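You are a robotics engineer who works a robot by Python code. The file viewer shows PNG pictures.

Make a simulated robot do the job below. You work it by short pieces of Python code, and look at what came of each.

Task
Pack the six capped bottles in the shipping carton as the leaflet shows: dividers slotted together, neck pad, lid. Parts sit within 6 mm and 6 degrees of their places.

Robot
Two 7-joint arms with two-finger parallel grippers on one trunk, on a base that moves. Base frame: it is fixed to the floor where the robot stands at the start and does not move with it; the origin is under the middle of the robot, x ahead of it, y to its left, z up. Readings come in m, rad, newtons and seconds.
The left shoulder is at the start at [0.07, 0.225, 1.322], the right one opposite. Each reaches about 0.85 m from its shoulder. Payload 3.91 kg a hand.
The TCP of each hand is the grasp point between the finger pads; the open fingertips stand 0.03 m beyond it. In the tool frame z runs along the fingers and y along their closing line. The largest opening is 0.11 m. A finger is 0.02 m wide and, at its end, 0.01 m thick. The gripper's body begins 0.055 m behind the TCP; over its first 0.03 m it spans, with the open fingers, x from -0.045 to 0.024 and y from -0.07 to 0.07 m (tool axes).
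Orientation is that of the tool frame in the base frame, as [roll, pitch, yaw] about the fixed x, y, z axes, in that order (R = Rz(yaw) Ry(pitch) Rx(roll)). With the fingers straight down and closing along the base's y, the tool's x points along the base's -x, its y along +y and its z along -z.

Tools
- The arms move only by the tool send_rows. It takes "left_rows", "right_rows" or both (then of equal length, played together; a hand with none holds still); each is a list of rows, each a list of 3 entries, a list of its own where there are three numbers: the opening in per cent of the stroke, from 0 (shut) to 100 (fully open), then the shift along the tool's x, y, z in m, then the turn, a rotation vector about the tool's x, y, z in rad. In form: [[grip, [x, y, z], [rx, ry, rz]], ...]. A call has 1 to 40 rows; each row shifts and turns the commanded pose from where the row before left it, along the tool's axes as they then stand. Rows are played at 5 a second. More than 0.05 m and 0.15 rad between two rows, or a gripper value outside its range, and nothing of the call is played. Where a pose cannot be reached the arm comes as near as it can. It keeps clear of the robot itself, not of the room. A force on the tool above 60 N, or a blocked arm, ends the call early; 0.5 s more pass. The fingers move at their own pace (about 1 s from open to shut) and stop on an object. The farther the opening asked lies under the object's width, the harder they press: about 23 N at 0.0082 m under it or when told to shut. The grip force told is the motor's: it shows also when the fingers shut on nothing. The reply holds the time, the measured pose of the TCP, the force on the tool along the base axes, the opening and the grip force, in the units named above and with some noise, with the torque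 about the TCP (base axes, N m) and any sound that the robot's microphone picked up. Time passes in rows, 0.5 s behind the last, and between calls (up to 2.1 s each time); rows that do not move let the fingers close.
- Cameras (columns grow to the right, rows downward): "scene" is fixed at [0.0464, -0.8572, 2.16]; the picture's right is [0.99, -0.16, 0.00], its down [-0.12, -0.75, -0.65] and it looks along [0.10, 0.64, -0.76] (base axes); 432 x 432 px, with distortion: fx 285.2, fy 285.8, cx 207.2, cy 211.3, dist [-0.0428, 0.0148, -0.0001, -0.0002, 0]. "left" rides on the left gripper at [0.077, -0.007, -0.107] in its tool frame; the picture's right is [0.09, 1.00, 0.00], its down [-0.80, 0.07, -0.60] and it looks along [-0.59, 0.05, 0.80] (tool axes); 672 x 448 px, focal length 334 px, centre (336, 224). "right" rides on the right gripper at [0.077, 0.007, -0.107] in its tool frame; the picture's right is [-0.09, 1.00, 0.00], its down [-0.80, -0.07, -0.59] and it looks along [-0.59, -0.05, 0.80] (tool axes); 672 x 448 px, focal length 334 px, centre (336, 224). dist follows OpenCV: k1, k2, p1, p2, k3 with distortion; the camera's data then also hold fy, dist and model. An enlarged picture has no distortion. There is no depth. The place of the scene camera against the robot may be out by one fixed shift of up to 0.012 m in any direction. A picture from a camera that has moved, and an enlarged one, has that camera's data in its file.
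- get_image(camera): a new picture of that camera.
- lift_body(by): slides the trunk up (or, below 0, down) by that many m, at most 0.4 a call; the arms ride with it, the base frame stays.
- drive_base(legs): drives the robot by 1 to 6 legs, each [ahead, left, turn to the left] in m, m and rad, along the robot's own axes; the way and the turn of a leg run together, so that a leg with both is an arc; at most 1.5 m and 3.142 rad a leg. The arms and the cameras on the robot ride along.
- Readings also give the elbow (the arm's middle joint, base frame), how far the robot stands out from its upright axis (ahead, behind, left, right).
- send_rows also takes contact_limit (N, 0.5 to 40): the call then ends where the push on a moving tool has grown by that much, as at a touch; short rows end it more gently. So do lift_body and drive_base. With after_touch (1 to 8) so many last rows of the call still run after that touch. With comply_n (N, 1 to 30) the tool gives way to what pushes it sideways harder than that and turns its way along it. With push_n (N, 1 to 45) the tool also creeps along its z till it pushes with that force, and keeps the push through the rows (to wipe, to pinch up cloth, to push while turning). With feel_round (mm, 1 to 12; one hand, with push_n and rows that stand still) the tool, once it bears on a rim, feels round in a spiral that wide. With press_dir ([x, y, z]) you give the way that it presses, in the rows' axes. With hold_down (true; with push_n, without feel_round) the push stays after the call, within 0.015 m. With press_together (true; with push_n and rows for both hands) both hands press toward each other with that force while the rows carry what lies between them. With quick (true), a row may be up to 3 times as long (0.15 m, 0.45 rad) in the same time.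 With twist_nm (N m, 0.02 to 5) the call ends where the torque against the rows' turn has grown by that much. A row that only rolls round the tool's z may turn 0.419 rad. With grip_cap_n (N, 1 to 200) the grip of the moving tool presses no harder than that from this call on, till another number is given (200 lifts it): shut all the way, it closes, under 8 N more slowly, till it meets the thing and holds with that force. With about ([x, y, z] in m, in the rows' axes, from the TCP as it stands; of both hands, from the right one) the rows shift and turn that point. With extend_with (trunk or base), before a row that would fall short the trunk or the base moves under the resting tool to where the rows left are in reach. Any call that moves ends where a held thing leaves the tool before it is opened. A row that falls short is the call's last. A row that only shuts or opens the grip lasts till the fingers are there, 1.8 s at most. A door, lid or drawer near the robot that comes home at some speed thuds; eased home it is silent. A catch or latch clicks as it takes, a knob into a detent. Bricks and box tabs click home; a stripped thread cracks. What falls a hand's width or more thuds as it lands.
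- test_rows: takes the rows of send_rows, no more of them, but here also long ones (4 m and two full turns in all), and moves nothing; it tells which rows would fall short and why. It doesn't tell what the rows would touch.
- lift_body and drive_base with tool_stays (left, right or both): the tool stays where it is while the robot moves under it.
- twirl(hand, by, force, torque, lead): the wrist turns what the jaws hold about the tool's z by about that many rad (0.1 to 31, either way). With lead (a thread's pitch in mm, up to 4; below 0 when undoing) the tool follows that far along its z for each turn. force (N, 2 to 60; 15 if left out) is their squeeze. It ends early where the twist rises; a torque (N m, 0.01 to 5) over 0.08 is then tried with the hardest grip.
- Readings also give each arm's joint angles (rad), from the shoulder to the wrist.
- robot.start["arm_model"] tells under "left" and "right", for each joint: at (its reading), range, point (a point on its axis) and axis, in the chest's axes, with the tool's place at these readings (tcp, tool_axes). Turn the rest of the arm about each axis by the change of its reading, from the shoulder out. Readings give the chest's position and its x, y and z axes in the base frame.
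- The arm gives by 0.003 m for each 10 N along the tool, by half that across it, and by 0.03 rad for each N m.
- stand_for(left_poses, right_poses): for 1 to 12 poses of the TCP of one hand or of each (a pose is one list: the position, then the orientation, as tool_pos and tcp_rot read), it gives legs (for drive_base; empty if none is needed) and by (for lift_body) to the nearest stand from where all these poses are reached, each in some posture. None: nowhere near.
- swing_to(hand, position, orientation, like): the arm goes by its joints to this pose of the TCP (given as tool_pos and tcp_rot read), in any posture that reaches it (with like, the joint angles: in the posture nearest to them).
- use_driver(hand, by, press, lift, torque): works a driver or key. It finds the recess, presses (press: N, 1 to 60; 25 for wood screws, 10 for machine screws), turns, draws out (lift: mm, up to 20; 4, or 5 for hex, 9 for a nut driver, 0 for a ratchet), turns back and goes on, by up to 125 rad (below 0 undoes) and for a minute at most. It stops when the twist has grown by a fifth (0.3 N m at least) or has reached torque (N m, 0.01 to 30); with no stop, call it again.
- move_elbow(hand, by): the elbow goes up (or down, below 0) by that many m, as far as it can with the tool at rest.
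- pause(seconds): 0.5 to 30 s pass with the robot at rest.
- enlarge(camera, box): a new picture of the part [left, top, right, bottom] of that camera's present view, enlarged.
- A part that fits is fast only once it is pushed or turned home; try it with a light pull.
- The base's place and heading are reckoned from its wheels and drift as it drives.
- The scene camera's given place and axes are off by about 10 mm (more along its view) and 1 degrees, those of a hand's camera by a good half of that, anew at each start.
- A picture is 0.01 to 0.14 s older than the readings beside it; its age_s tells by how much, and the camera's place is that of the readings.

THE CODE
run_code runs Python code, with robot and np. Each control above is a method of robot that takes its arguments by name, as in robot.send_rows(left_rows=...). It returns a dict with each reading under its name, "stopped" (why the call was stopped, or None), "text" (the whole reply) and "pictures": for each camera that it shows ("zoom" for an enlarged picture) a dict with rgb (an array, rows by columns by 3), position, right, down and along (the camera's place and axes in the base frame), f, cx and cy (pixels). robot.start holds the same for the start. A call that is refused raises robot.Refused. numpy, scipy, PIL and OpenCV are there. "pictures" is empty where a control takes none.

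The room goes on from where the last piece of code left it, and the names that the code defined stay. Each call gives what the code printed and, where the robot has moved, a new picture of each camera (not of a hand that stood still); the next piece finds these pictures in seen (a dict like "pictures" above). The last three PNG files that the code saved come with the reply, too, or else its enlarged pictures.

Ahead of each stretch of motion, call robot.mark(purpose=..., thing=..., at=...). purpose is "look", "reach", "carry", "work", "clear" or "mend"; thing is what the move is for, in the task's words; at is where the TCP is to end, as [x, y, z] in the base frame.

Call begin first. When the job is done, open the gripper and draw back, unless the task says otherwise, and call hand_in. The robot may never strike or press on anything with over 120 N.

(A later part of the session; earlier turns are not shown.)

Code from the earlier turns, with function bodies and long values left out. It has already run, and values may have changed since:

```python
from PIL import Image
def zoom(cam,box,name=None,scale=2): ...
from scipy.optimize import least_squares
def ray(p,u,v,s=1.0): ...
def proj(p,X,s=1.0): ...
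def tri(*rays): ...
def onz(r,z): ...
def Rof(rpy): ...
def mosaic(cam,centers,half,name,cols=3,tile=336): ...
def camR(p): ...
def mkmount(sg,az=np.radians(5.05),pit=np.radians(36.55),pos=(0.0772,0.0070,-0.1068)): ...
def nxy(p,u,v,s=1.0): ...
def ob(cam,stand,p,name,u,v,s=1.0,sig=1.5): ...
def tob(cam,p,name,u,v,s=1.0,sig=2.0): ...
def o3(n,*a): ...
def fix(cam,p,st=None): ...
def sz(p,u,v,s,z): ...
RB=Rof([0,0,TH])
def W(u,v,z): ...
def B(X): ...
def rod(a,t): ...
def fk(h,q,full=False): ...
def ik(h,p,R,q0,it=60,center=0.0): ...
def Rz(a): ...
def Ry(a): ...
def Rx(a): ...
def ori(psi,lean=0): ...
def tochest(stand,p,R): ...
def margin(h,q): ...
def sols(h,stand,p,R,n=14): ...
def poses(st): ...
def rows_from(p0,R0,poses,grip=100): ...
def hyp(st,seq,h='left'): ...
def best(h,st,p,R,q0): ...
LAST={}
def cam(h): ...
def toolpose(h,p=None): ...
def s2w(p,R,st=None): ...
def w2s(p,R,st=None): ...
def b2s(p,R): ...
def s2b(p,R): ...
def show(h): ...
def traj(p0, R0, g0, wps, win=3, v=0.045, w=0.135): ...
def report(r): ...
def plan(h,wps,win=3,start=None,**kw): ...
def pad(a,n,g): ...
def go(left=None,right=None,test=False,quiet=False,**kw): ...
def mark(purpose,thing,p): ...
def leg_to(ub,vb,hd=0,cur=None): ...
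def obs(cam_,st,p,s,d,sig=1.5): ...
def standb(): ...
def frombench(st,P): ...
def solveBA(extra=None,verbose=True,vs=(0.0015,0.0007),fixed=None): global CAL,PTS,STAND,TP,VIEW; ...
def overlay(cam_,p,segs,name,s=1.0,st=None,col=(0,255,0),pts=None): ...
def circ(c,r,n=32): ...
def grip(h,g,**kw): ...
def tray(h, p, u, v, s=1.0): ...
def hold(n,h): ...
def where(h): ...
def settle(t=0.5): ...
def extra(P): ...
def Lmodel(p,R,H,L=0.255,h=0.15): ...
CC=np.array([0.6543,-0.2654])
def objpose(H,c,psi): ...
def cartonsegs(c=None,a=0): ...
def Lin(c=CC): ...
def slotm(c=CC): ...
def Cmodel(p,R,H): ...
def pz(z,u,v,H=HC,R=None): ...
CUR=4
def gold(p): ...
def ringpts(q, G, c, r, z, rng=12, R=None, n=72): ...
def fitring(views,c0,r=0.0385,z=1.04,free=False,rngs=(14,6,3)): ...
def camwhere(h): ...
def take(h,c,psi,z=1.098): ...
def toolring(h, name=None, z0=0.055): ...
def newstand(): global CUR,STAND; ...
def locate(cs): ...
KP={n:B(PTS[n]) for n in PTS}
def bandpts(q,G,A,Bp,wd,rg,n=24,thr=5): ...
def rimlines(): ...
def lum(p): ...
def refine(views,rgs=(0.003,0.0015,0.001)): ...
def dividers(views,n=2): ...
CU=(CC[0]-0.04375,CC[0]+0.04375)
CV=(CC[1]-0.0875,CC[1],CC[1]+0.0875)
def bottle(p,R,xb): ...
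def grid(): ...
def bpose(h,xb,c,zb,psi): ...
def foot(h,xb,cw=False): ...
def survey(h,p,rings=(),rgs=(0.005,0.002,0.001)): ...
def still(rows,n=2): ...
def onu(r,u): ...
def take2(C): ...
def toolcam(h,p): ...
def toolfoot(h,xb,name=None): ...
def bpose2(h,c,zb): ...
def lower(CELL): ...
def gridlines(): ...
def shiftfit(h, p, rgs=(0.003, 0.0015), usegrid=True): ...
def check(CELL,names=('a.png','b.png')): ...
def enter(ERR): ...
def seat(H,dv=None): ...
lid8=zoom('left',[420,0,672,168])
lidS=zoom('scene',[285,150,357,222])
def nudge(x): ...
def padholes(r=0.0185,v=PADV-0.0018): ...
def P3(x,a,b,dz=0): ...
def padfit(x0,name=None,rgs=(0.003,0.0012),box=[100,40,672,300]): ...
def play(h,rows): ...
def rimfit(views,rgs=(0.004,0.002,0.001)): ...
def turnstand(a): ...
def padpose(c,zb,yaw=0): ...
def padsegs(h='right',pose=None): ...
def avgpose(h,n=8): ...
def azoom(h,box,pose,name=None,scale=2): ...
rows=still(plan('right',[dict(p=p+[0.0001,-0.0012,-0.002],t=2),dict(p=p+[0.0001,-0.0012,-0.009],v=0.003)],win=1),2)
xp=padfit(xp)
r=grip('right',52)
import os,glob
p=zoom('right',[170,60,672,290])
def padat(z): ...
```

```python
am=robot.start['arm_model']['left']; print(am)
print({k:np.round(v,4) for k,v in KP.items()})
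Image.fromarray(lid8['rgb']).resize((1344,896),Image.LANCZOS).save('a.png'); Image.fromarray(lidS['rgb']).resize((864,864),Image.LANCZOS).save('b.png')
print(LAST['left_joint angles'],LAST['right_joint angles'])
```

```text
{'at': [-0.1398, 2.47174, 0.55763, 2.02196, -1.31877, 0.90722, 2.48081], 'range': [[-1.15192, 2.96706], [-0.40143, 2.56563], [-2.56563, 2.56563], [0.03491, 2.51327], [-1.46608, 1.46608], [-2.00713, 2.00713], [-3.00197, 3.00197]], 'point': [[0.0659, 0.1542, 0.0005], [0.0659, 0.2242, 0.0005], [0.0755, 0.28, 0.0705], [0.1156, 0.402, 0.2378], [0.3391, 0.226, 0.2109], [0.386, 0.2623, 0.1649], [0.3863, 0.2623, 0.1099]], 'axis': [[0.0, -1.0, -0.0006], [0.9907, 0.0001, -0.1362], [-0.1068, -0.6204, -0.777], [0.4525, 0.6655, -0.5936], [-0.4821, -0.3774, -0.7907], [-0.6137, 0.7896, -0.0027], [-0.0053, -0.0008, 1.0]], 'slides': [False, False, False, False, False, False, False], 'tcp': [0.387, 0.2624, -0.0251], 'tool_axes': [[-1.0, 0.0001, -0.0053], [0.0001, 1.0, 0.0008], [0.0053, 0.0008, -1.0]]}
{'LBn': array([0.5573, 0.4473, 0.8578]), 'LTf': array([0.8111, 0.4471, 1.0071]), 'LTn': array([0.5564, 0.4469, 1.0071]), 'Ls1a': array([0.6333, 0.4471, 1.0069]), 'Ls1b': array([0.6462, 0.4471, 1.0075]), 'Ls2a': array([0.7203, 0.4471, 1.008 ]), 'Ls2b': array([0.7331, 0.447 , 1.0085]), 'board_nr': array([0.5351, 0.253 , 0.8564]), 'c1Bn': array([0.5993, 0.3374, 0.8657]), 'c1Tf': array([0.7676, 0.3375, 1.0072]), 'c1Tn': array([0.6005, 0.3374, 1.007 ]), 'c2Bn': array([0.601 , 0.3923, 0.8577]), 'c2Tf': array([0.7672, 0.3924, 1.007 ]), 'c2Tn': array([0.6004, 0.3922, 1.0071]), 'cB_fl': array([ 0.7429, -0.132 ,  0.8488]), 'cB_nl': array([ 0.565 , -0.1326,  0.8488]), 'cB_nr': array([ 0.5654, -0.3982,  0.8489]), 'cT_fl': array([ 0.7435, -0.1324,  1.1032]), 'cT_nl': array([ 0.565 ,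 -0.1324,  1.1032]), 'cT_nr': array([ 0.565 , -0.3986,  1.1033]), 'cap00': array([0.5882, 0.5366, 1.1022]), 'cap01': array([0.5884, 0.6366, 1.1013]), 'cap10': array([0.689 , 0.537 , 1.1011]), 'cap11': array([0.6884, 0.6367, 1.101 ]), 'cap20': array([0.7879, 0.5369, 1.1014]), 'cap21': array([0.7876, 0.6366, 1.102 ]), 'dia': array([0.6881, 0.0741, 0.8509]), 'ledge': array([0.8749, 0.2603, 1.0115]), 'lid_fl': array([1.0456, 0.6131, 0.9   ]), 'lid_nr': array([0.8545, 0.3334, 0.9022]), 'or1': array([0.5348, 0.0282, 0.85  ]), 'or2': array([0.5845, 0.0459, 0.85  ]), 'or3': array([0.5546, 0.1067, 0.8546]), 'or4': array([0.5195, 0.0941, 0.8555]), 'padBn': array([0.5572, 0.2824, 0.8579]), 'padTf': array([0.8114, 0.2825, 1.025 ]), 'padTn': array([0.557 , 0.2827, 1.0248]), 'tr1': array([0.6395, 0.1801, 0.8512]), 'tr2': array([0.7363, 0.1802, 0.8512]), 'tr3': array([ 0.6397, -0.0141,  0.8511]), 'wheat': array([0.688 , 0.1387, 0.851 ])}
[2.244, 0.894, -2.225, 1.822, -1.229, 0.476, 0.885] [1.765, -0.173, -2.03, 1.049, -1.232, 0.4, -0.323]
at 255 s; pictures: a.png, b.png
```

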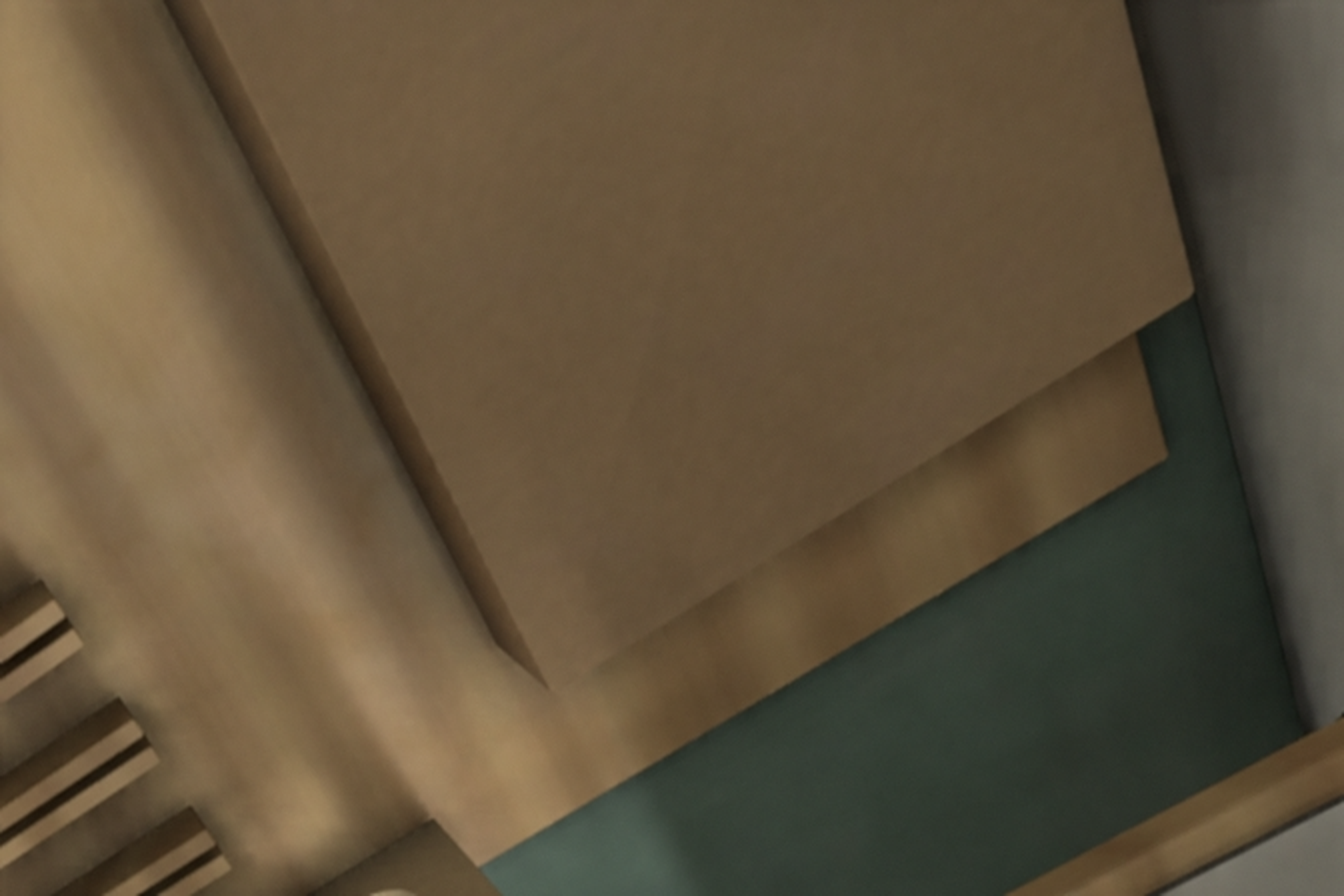

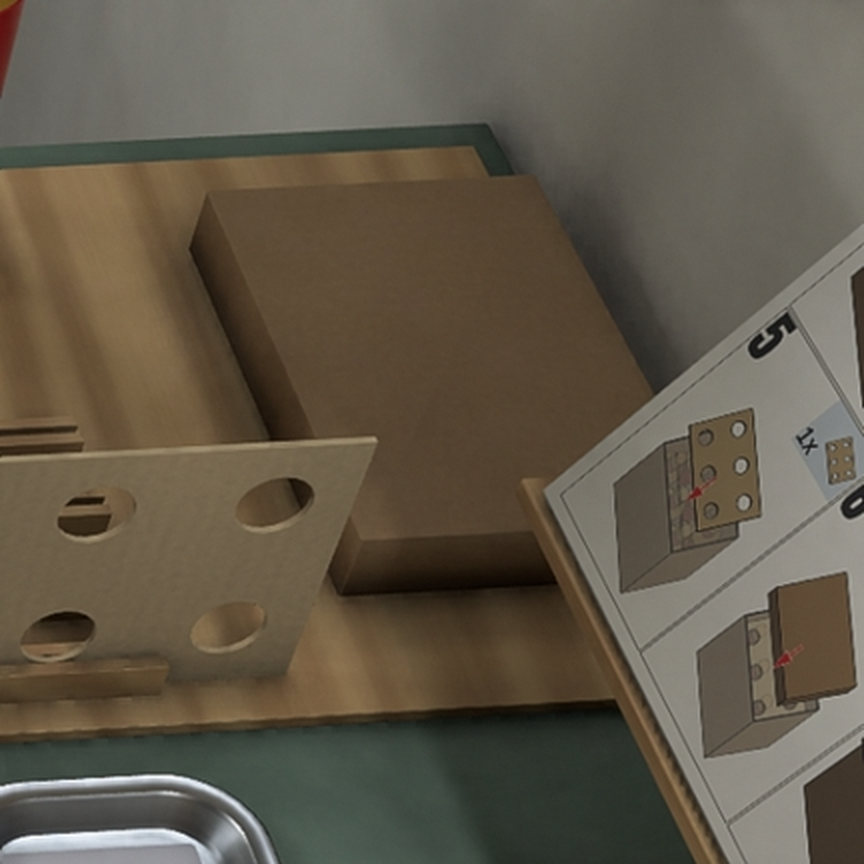

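```python
LC=np.array([0.950,0.4733]); LH=np.array([0.0955,0.1398]); LT=0.900
SG={'left':1,'right':-1}
def lidR(h,a,b): return Ry(-a)@ori(-90,SG[h]*b)
def lidpose(h,c,ztip,a,b,gap=0,du=-0.008):
    R=lidR(h,a,b); tip=np.array([c[0]+du,c[1]+SG[h]*(LH[1]+gap),ztip])   # inner edge of the fingertips
    return tip-R@np.array([-SG[h]*0.01,0,0.03]),R
print(lidR('left',35,5),lidR('right',35,2))
Q0={h:np.array(LAST[h+'_joint angles']) for h in SG}
for a in (30,40):
  for zt in (1.25,1.31,1.36):
    for nm,st,c,z in (('pick',(0.185,0.473,0,zt),LC,0.877),('over',(0.12,CC[1],0,zt),CC,1.145),('over',(0.185,CC[1],0,zt),CC,1.145)):
        s=''
        for h in SG:
            p,R=lidpose(h,c,z,a,4); q0=Q0[h].copy(); 
            if h=='right': q0[6]+=-1.5
            q,e=best(h,st,p,R,q0); P=frombench(st,fk(h,q,True)[2])
            s+=' | %s e%.3f m%.2f q%s elb%s'%(h[0],e,margin(h,q),np.round(q,1),np.round(P[3],2))
        print(a,zt,nm,st[0],s)
```

```text
[[ 0.05    0.8192  0.5714]
 [ 0.9962  0.     -0.0872]
 [-0.0714  0.5736 -0.816 ]] [[-0.02    0.8192  0.5732]
 [ 0.9994  0.      0.0349]
 [ 0.0286  0.5736 -0.8187]]
30 1.25 pick 0.185  | l e0.000 m0.67 q[ 1.5  0.3 -1.8  0.8 -0.8 -0.1  0.5] elb[0.55 0.76 1.21] | r e0.000 m0.53 q[ 1.5  0.3 -2.   0.8 -0.7  0.  -2.5] elb[0.55 0.19 1.23]
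30 1.25 over 0.12  | l e0.000 m0.25 q[ 2.4  0.8 -2.   2.1 -1.2  0.1  1.3] elb[0.36 0.15 1.41] | r e0.000 m0.25 q[ 2.4  0.8 -2.   2.  -1.2  0.1 -1.9] elb[ 0.36 -0.69  1.41]
30 1.25 over 0.185  | l e0.000 m0.20 q[ 2.5  0.9 -2.   2.3 -1.3  0.1  1.4] elb[0.4  0.17 1.41] | r e0.000 m0.20 q[ 2.5  0.8 -1.9  2.3 -1.3  0.1 -1.7] elb[ 0.4  -0.7   1.41]
30 1.31 pick 0.185  | l e0.000 m0.58 q[ 1.3  0.2 -1.8  0.6 -0.7 -0.1  0.5] elb[0.55 0.74 1.23] | r e0.000 m0.50 q[ 1.4  0.2 -2.1  0.6 -0.6  0.  -2.5] elb[0.55 0.21 1.25]
30 1.31 over 0.12  | l e0.000 m0.29 q[ 2.2  0.8 -2.   2.1 -1.2 -0.1  1.3] elb[0.38 0.16 1.44] | r e0.000 m0.29 q[ 2.2  0.8 -2.   2.1 -1.2 -0.1 -1.9] elb[ 0.38 -0.69  1.44]
30 1.31 over 0.185  | l e0.000 m0.18 q[ 2.3  0.9 -2.   2.3 -1.2 -0.1  1.4] elb[0.42 0.18 1.44] | r e0.000 m0.18 q[ 2.3  0.9 -2.   2.3 -1.2 -0.1 -1.7] elb[ 0.42 -0.71  1.44]
30 1.36 pick 0.185  | l e0.000 m0.28 q[ 1.2  0.  -2.   0.3 -0.6  0.1  0.5] elb[0.54 0.69 1.25] | r e0.000 m0.33 q[ 1.3  0.  -2.2  0.4 -0.5  0.2 -2.5] elb[0.54 0.25 1.26]
30 1.36 over 0.12  | l e0.000 m0.33 q[ 2.   0.8 -2.   2.1 -1.1 -0.2  1.2] elb[0.39 0.16 1.45] | r e0.000 m0.33 q[ 2.   0.8 -2.   2.1 -1.1 -0.2 -1.9] elb[ 0.39 -0.7   1.45]
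30 1.36 over 0.185  | l e0.000 m0.18 q[ 2.1  0.9 -2.   2.3 -1.2 -0.2  1.4] elb[0.44 0.18 1.46] | r e0.000 m0.18 q[ 2.1  0.9 -2.   2.3 -1.2 -0.2 -1.7] elb[ 0.44 -0.71  1.46]
40 1.25 pick 0.185  | l e0.000 m0.75 q[ 1.4  0.4 -1.8  1.  -0.6 -0.3  0.5] elb[0.54 0.8  1.2 ] | r e0.000 m0.54 q[ 1.5  0.4 -2.   1.  -0.6 -0.2 -2.5] elb[0.54 0.15 1.22]
40 1.25 over 0.12  | l e0.000 m0.25 q[ 2.3  0.8 -1.9  2.2 -1.2 -0.1  1.3] elb[0.35 0.17 1.39] | r e0.000 m0.25 q[ 2.3  0.8 -1.9  2.2 -1.2 -0.1 -1.8] elb[ 0.36 -0.7   1.39]
40 1.25 over 0.185  | l e0.000 m0.09 q[ 2.4  0.9 -1.9  2.4 -1.3 -0.1  1.5] elb[0.39 0.18 1.4 ] | r e0.000 m0.09 q[ 2.4  0.9 -1.9  2.4 -1.3 -0.1 -1.6] elb[ 0.4  -0.71  1.4 ]
40 1.31 pick 0.185  | l e0.000 m0.75 q[ 1.3  0.4 -1.8  0.9 -0.5 -0.3  0.4] elb[0.53 0.78 1.22] | r e0.000 m0.51 q[ 1.4  0.3 -2.1  0.9 -0.4 -0.2 -2.5] elb[0.54 0.17 1.25]
40 1.31 over 0.12  | l e0.000 m0.30 q[ 2.1  0.9 -1.9  2.2 -1.2 -0.3  1.3] elb[0.37 0.18 1.42] | r e0.000 m0.30 q[ 2.1  0.9 -1.9  2.2 -1.2 -0.3 -1.8] elb[ 0.37 -0.71  1.42]
40 1.31 over 0.185  | l e0.000 m0.06 q[ 2.3  0.9 -2.   2.5 -1.2 -0.3  1.5] elb[0.42 0.18 1.43] | r e0.000 m0.06 q[ 2.3  0.9 -2.   2.5 -1.2 -0.3 -1.6] elb[ 0.42 -0.71  1.43]
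40 1.36 pick 0.185  | l e0.000 m0.65 q[ 1.2  0.3 -1.8  0.7 -0.4 -0.2  0.4] elb[0.53 0.75 1.24] | r e0.000 m0.48 q[ 1.3  0.2 -2.1  0.7 -0.4 -0.1 -2.5] elb[0.54 0.2  1.26]
40 1.36 over 0.12  | l e0.000 m0.30 q[ 2.   0.9 -1.9  2.2 -1.1 -0.5  1.2] elb[0.39 0.18 1.43] | r e0.000 m0.31 q[ 2.   0.9 -1.9  2.2 -1.1 -0.5 -1.9] elb[ 0.39 -0.71  1.43]
40 1.36 over 0.185  | l e0.000 m0.08 q[ 2.1  0.9 -2.   2.4 -1.2 -0.5  1.4] elb[0.44 0.18 1.45] | r e0.000 m0.08 q[ 2.1  0.9 -2.   2.4 -1.2 -0.5 -1.7] elb[ 0.44 -0.71  1.45]
at 255 s; pictures: none, as the robot has not moved
```

```python
A=32; BI={'left':5,'right':2}; GL=36
ub,vb,hd,zt=standb()
pr,Rr0=where('right'); pl0,Rl0=where('left')
tr=np.array([0.74,vb-0.175,1.21]); tl=np.array([0.74,vb+0.175,1.21])
Rr=plan('right',[dict(p=pr+[0,0,0.04],R=Rr0,g=52,v=0.018),dict(p=tr,R=lidR('right',A,BI['right']),g=GL,v=0.03,w=0.125)])
L=plan('left',[dict(t=5),dict(p=tl,R=lidR('left',A,BI['left']),g=GL,t=len(Rr)-8.01)])
print(len(L),len(Rr)); go(L,Rr,test=True)
for (a,Ra),(b,Rb) in zip(play('left',L),play('right',Rr)): print(np.round(a,3),np.round(b,3),'rcam',np.round(b+Rb@[0.09,0,-0.107],3))
```

```text
19 19
19 rows; every row is in reach
[ 0.649 -0.044  1.235] [ 0.696 -0.221  1.134] rcam [ 0.786 -0.22   1.241]
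[ 0.649 -0.044  1.235] [ 0.696 -0.221  1.143] rcam [ 0.786 -0.22   1.25 ]
[ 0.649 -0.044  1.235] [ 0.696 -0.222  1.156] rcam [ 0.786 -0.22   1.263]
[ 0.649 -0.044  1.235] [ 0.698 -0.23   1.167] rcam [ 0.785 -0.222  1.276]
[ 0.649 -0.044  1.235] [ 0.7   -0.243  1.174] rcam [ 0.784 -0.226  1.284]
[ 0.651 -0.045  1.234] [ 0.703 -0.261  1.177] rcam [ 0.781 -0.232  1.29 ]
[ 0.655 -0.049  1.233] [ 0.706 -0.279  1.18 ] rcam [ 0.777 -0.238  1.294]
[ 0.662 -0.054  1.231] [ 0.709 -0.297  1.183] rcam [ 0.771 -0.246  1.298]
[ 0.67  -0.061  1.229] [ 0.713 -0.315  1.186] rcam [ 0.764 -0.254  1.301]
[ 0.678 -0.068  1.227] [ 0.716 -0.333  1.189] rcam [ 0.756 -0.264  1.303]
[ 0.686 -0.075  1.225] [ 0.719 -0.352  1.191] rcam [ 0.747 -0.275  1.305]
[ 0.695 -0.082  1.222] [ 0.722 -0.37   1.194] rcam [ 0.738 -0.287  1.306]
[ 0.703 -0.089  1.22 ] [ 0.726 -0.388  1.197] rcam [ 0.728 -0.301  1.307]
[ 0.711 -0.096  1.218] [ 0.729 -0.406  1.2  ] rcam [ 0.717 -0.316  1.307]
[ 0.719 -0.102  1.216] [ 0.732 -0.424  1.203] rcam [ 0.707 -0.334  1.306]
[ 0.728 -0.109  1.213] [ 0.735 -0.442  1.206] rcam [ 0.697 -0.352  1.305]
[ 0.734 -0.115  1.212] [ 0.738 -0.457  1.208] rcam [ 0.688 -0.369  1.304]
[ 0.738 -0.118  1.21 ] [ 0.739 -0.466  1.209] rcam [ 0.683 -0.379  1.304]
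[ 0.74 -0.12  1.21] [ 0.74 -0.47  1.21] rcam [ 0.682 -0.383  1.303]
at 255 s; pictures: scene
```

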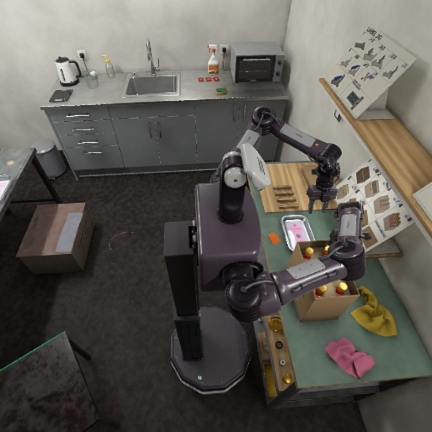

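```python
mark('clear','neck pad',tr)
r=go(L,still(Rr,1),quiet=True); print(r['stopped']); show('left'); show('right'); print(LAST['left_joint angles'],LAST['right_joint angles'],LAST['left_elbow'],LAST['right_elbow'])
p=zoom('left',[0,0,400,267]); overlay('left',p,cartonsegs()+padat(1.052),'a.png',2.0)
zoom('scene',[270,210,390,330],'b.png',2);
```

```text
None
left bench [ 0.74   -0.1205  1.2088] psi -92.73 z-axis [ 0.5265 -0.0846 -0.8459]
right bench [ 0.7403 -0.4706  1.2093] psi -89.02 z-axis [ 0.5278  0.0348 -0.8486]
[2.089, 0.754, -2.176, 1.908, -0.895, -0.185, 1.07] [2.077, 0.737, -2.15, 1.902, -0.963, -0.215, -2.033] [0.4548, 0.0419, 1.5264] [0.2837, -0.7797, 1.5265]
at 261 s; pictures: scene, right, left, a.png, b.png
```

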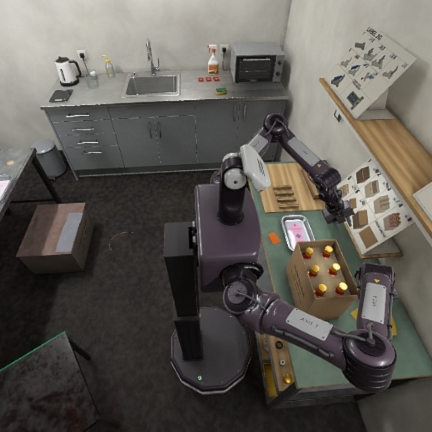

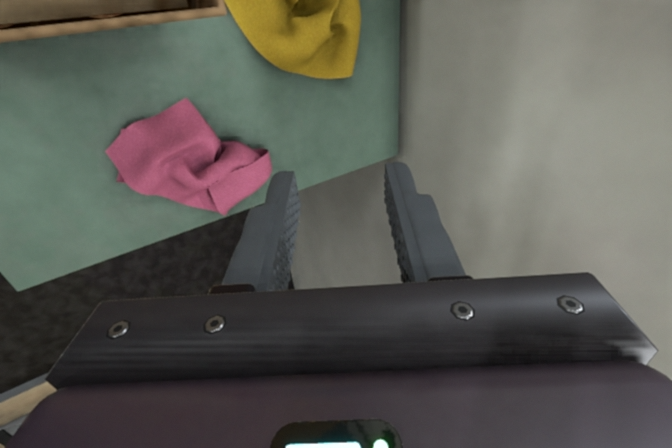

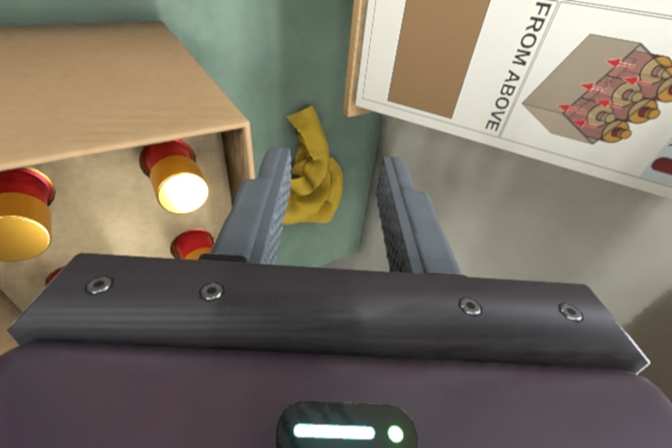

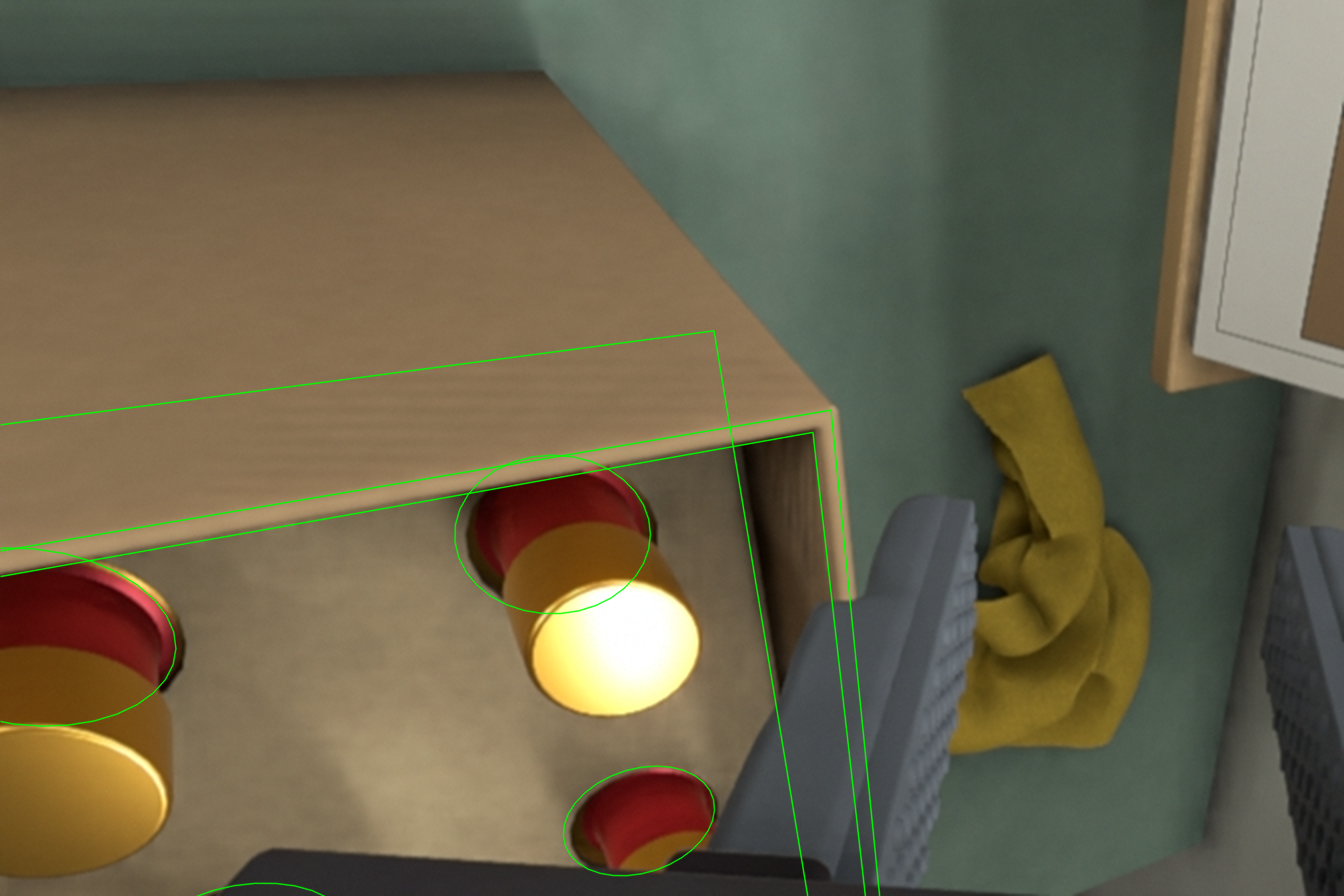

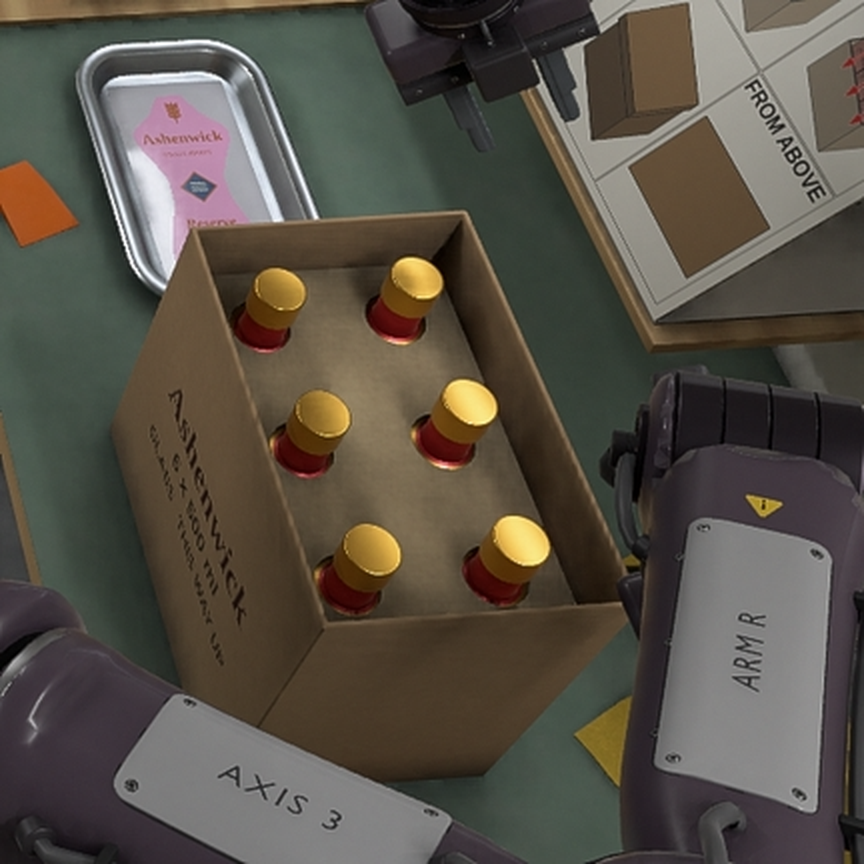

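```python
sceneC=zoom('scene',[280,225,370,315]); overlay('scene',sceneC,cartonsegs(),'a.png',1.3)
sceneL=zoom('scene',[285,145,357,217],'b.png',1.3)
mark('reach','lid',[0.76,0.473+0.175,1.06])
lg=leg_to(0.182,0.470); print(lg)
r=robot.drive_base(legs=[lg]); LAST.update(r); print(r['stopped'],standb())
if not r['stopped']:
    r=robot.lift_body(by=-0.15); LAST.update(r); print(r['stopped'])
newstand(); print(standb()); show('left'); show('right')
```

```text
[0.01700339562469881, 0.7646210800104668, -0.00175633965461644]
None (np.float64(0.17742714778021362), np.float64(0.4763818935675676), np.float64(-0.47232694552983684), np.float64(1.4217999999999997))
None
(np.float64(0.17750353967800844), np.float64(0.47650090733967526), np.float64(-0.47232694552983684), np.float64(1.2721999999999998))
left bench [0.7532 0.6424 1.0602] psi -93.46 z-axis [ 0.5257 -0.0924 -0.8457]
right bench [0.7488 0.2929 1.0603] psi -89.79 z-axis [ 0.5286  0.0276 -0.8484]
at 268 s; pictures: scene, right, left, a.png, b.png
```

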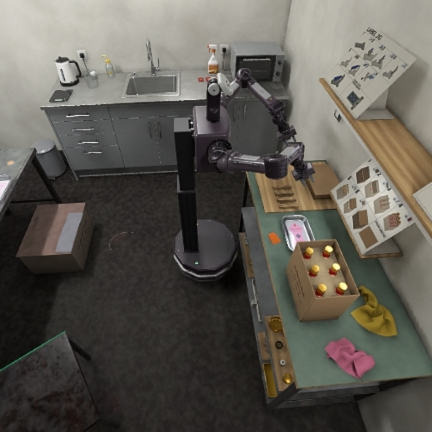

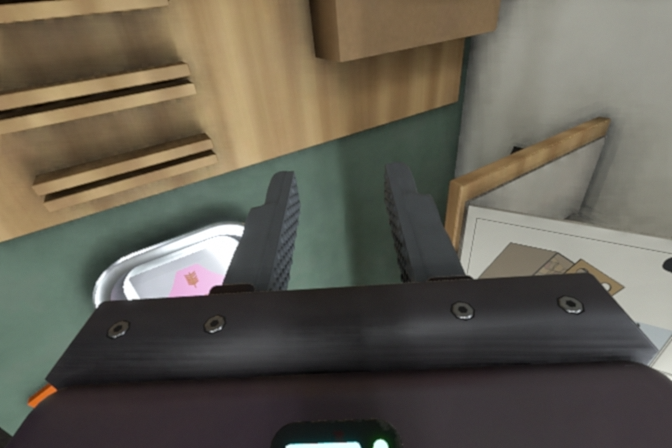

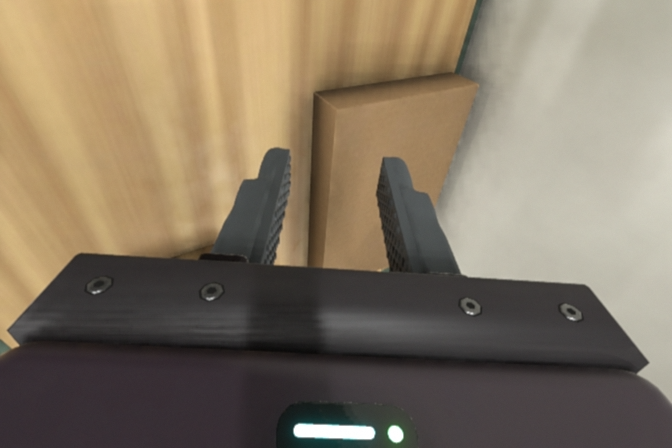

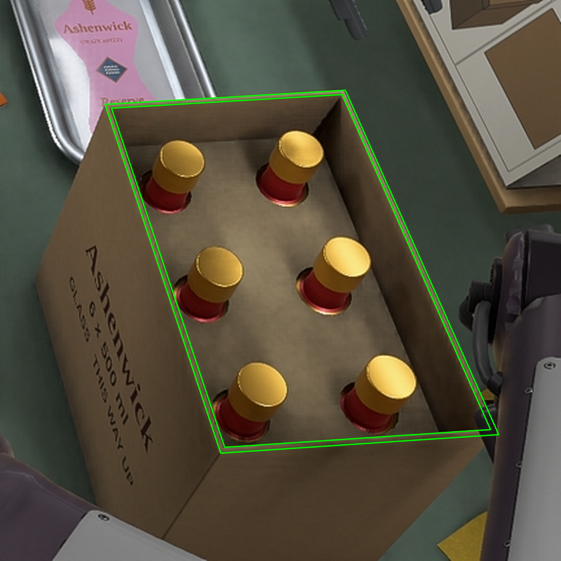

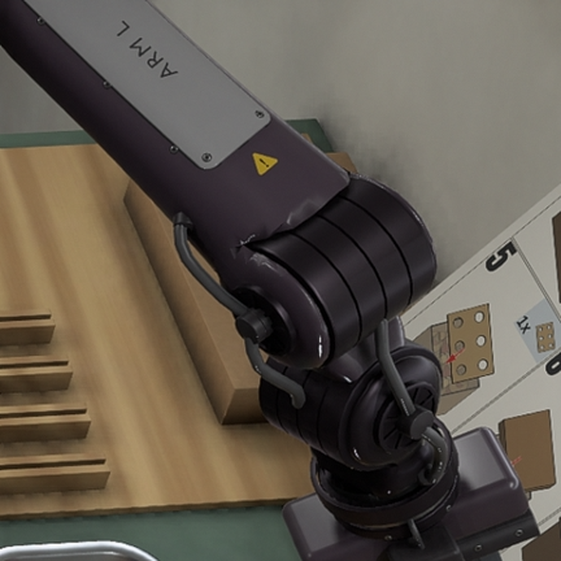

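```python
qL=zoom('left',[295,50,495,183],'a.png',2); qR=zoom('right',[300,0,510,140],'b.png',2); qE=zoom('right',[430,100,640,240],'c.png',1.5)
```

```text
at 268 s; pictures: a.png, b.png, c.png
```

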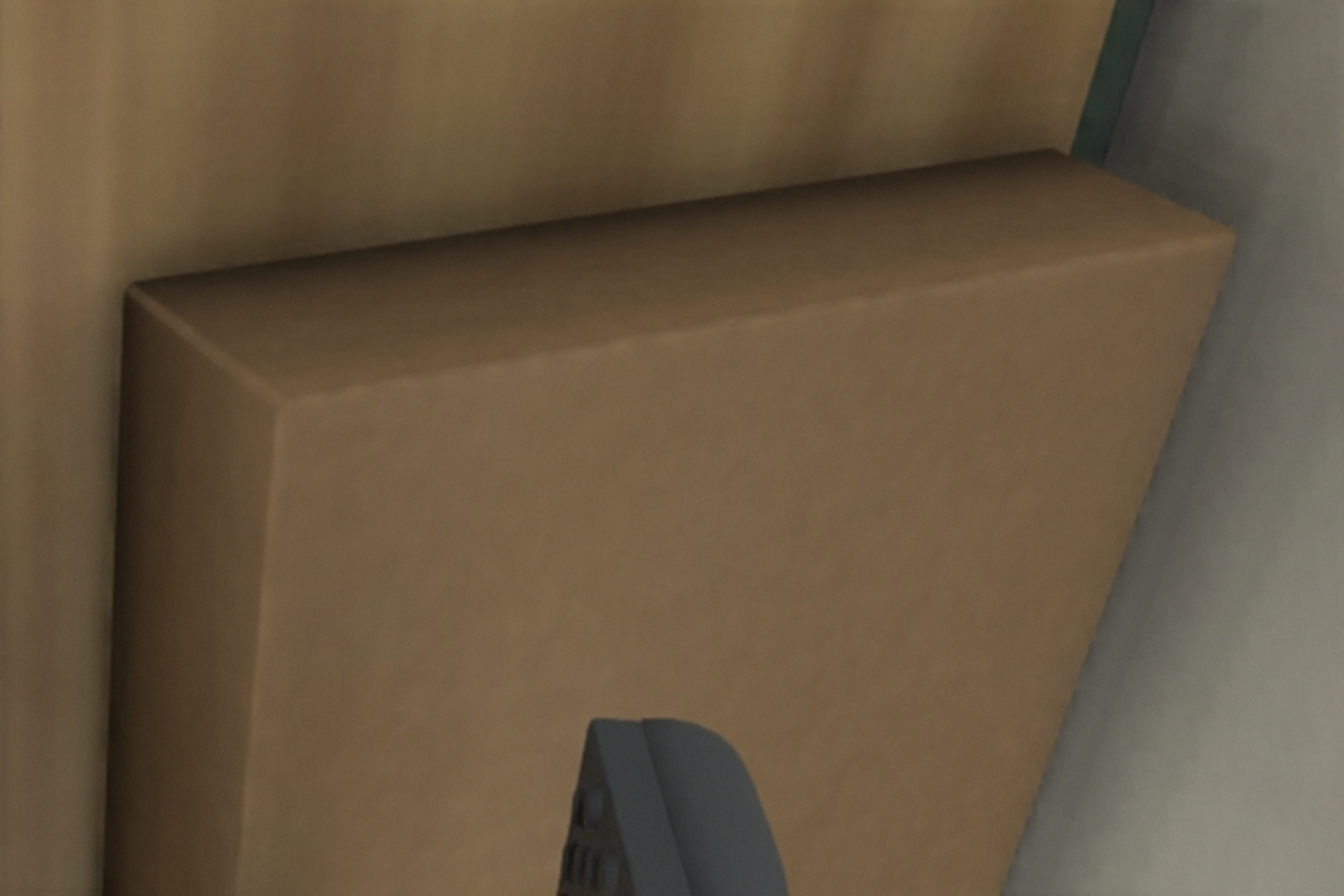

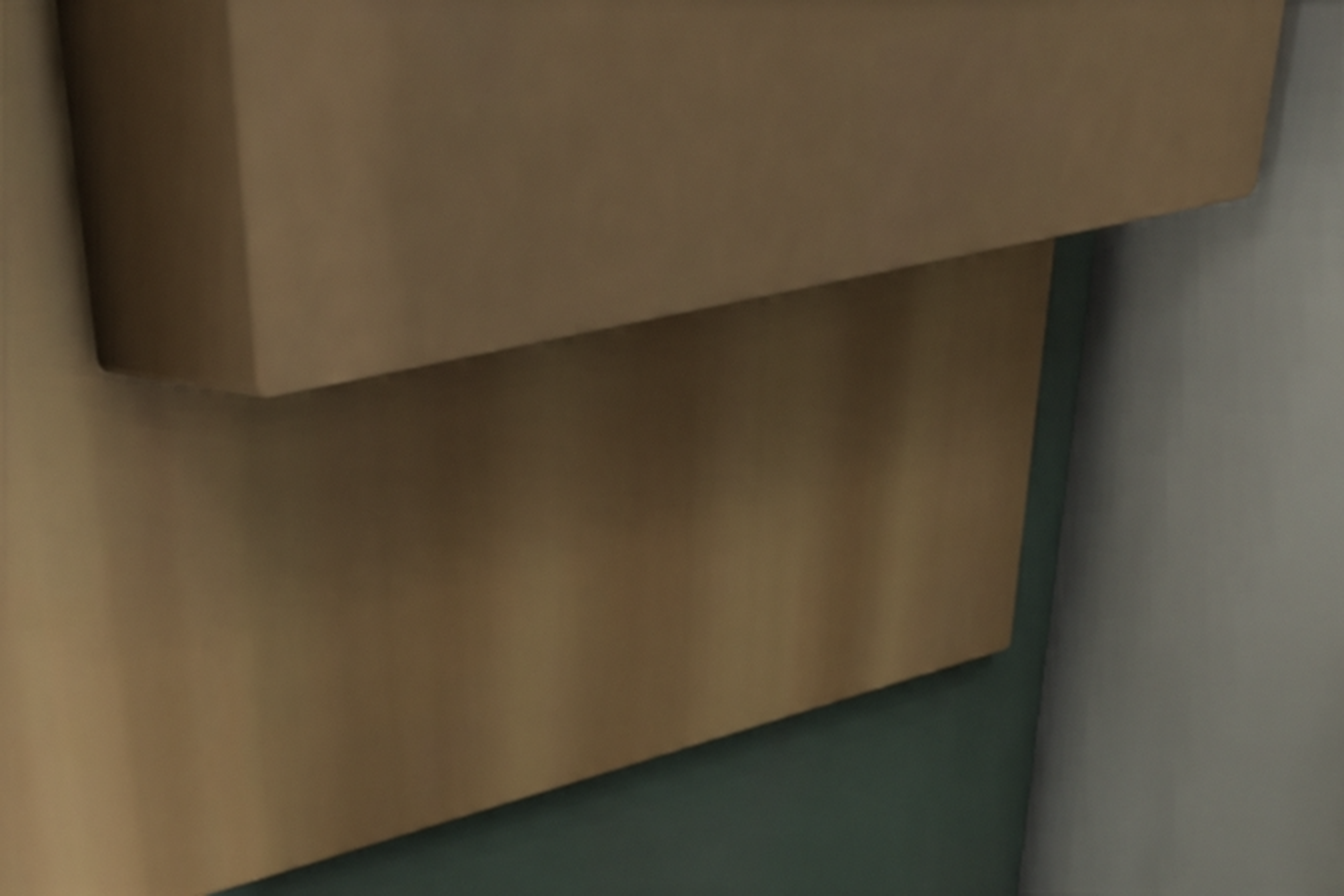

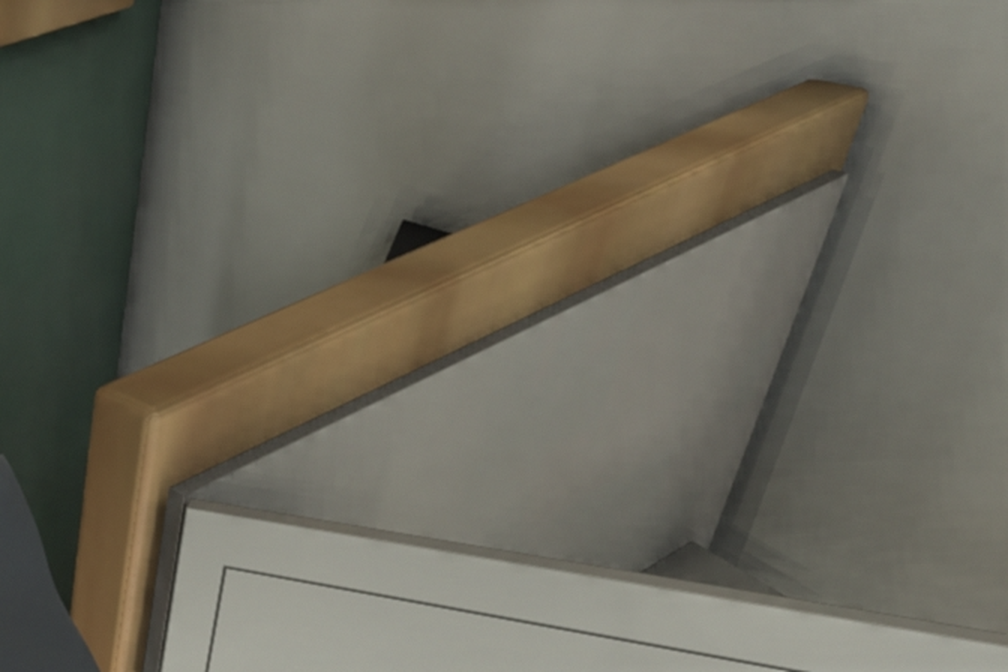

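```python
def lidpts(x,zb=0.857):
    cu,cv,yw,hu,hv,zt_=x[:6]; Q=Rof([0,0,yw]); D={}
    for n,(a,b) in dict(nl=(-1,1),fl=(1,1),fr=(1,-1),nr=(-1,-1)).items():
        for k,z in (('B',zb),('T',zt_)): D[k+n]=np.array([cu,cv,z])+Q@[a*hu,b*hv,0]
    return D
def boxsegs(D): return [[D[k+n] for n in ('nl','fl','fr','nr','nl')] for k in 'BT']+[[D['B'+n],D['T'+n]] for n in ('nl','fl','fr','nr')]
obs=[('left',qL,'Bnl',126,283),('left',qL,'Tnl',279,404),('left',qL,'Bfl',1056,148),('left',qL,'Tfl',1238,233),('right',qR,'Bnr',101,372),('right',qR,'Tnr',262,399),('right',qR,'Tfr',1256,194)]
def f(x):
    D=lidpts(x); return np.concatenate([(proj(fix(c,p),RB@D[n],2)[0]-[u,v])/(2*p['f'])*np.linalg.norm(RB@D[n]-fix(c,p)['position'])*1000 for c,p,n,u,v in obs])
s=least_squares(f,[0.95,0.473,0,0.095,0.14,0.9],x_scale=0.001); XL=s.x; print(XL,np.round(s.fun,1))
def hit(c,p,u,v,sc,z):
    o,d=ray(fix(c,p),u/sc,v/sc); o,d=B(o),B(d); return o+d*(z-o[2])/d[2]
for c,p,n,u,v in obs: print(c,n,hit(c,p,u,v,2,0.857 if n[0]=='B' else XL[5]))
print('edges L',hit('left',qL,238,896,2,XL[5]),hit('left',qL,1003,896,2,XL[5]),hit('left',qL,104,896,2,0.857))
print('edges R',hit('right',qR,229,0,2,XL[5]),hit('right',qR,1285,0,2,XL[5]),'board',hit('right',qR,1010,647,2,0.857),hit('right',qR,205,894,2,0.857))
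for z in (1.005,1.0115,1.018): print('ledge',hit('right',qE,148,413,1.5,z),hit('right',qE,868,90,1.5,z),hit('right',qE,98,388,1.5,z-0.018))
overlay('left',qL,boxsegs(lidpts(XL)),'a.png',1.5); overlay('right',qR,boxsegs(lidpts(XL)),'b.png',1.5);
```

```text
[ 0.9499  0.4593 -0.0114  0.0957  0.1398  0.8996] [-0.4  0.1 -0.1 -0.3 -0.2  0.3  0.3 -0.1  0.3 -0.1  0.1 -0.2 -0.   0.2]
left Bnl [0.8563 0.6001 0.857 ]
left Tnl [0.856  0.5997 0.8996]
left Bfl [1.0474 0.5981 0.857 ]
left Tfl [1.047  0.5978 0.8996]
right Bnr [0.8524 0.3204 0.857 ]
right Tnr [0.8526 0.3203 0.8996]
right Tfr [1.0441 0.3184 0.8996]
edges L [0.8554 0.5204 0.8996] [1.0472 0.4607 0.8996] [0.8553 0.4929 0.857 ]
edges R [0.8528 0.3628 0.8996] [1.0441 0.3447 0.8996] board [1.0469 0.239  0.857 ] [0.8597 0.2412 0.857 ]
ledge [0.886  0.2362 1.005 ] [1.1034 0.2337 1.005 ] [0.8949 0.2305 0.987 ]
ledge [0.8778 0.2419 1.0115] [1.0858 0.2395 1.0115] [0.8873 0.2358 0.9935]
ledge [0.8695 0.2476 1.018 ] [1.0681 0.2453 1.018 ] [0.8796 0.2411 1.    ]
at 268 s; pictures: a.png, b.png
```

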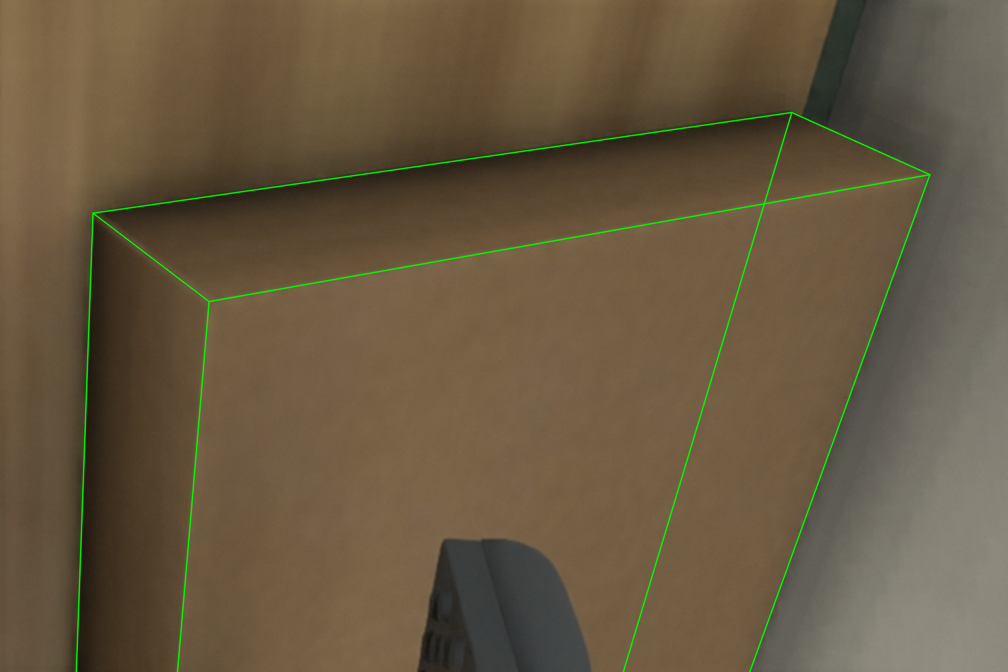

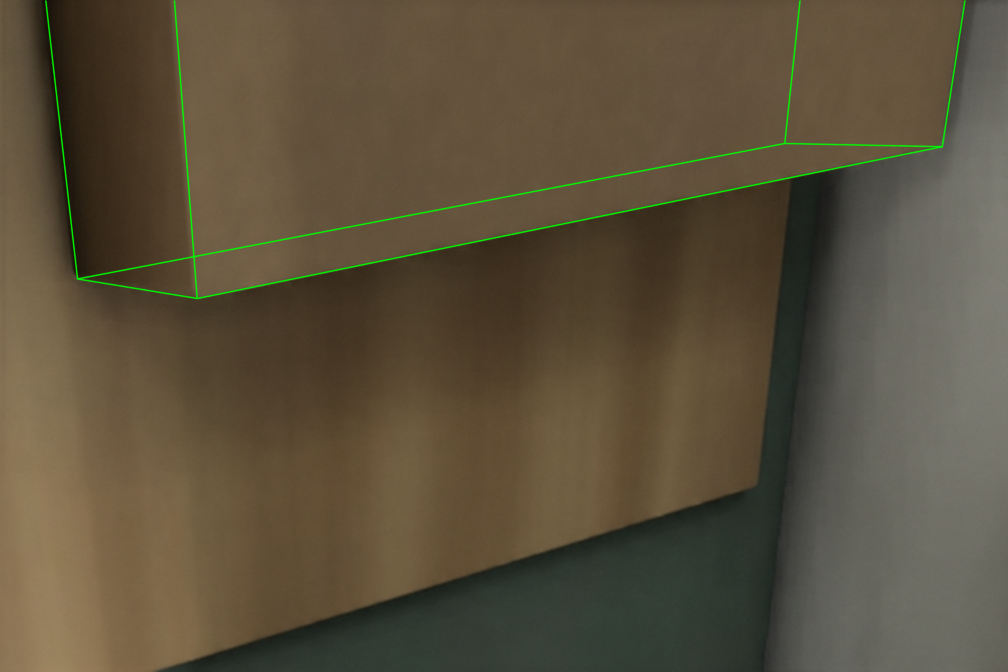

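```python
def restand(c_seen,yaw_seen,c_true):
    Q=Rof([0,0,-yaw_seen]); t=np.r_[STAND[CUR][:2],0]; t=Q@(t-RB@np.r_[c_seen,0])+RB@np.r_[c_true,0]; STAND[CUR]=[t[0],t[1],STAND[CUR][2]-yaw_seen]
restand(XL[:2],XL[2],LC)
s=least_squares(f,[0.95,0.473,0,0.095,0.14,0.9],x_scale=0.001); XL=s.x; print(XL); LH=XL[3:5].copy(); print(standb())
print('ledge',hit('right',qE,148,413,1.5,1.0145),hit('right',qE,868,90,1.5,1.0145),'leaflet',hit('right',qE,180,492,1.5,1.016))
p,R=where('right'); t=np.linspace(0,2*np.pi,33)
segs=[p+np.c_[rr*np.cos(t),rr*np.sin(t),np.full(33,-z)]@R.T for z,rr in ((0.10,0.045),(0.135,0.045))]
bx=lambda z:p+np.array([[-0.045,-0.07,-z],[0.024,-0.07,-z],[0.024,0.07,-z],[-0.045,0.07,-z],[-0.045,-0.07,-z]])@R.T
q=zoom('scene',[262,128,334,200],'a.png',2.4); overlay('scene',q,segs+[bx(0.055),bx(0.085)],'b.png',2.4);
```

```text
[ 0.95    0.4733 -0.      0.0957  0.1398  0.8996]
(np.float64(0.17748181455776138), np.float64(0.4817544593098731), np.float64(0.17957364867012482), np.float64(1.2722))
ledge [0.8765 0.2577 1.0145] [1.0802 0.2577 1.0145] leaflet [0.8847 0.2415 1.016 ]
at 268 s; pictures: a.png, b.png
```

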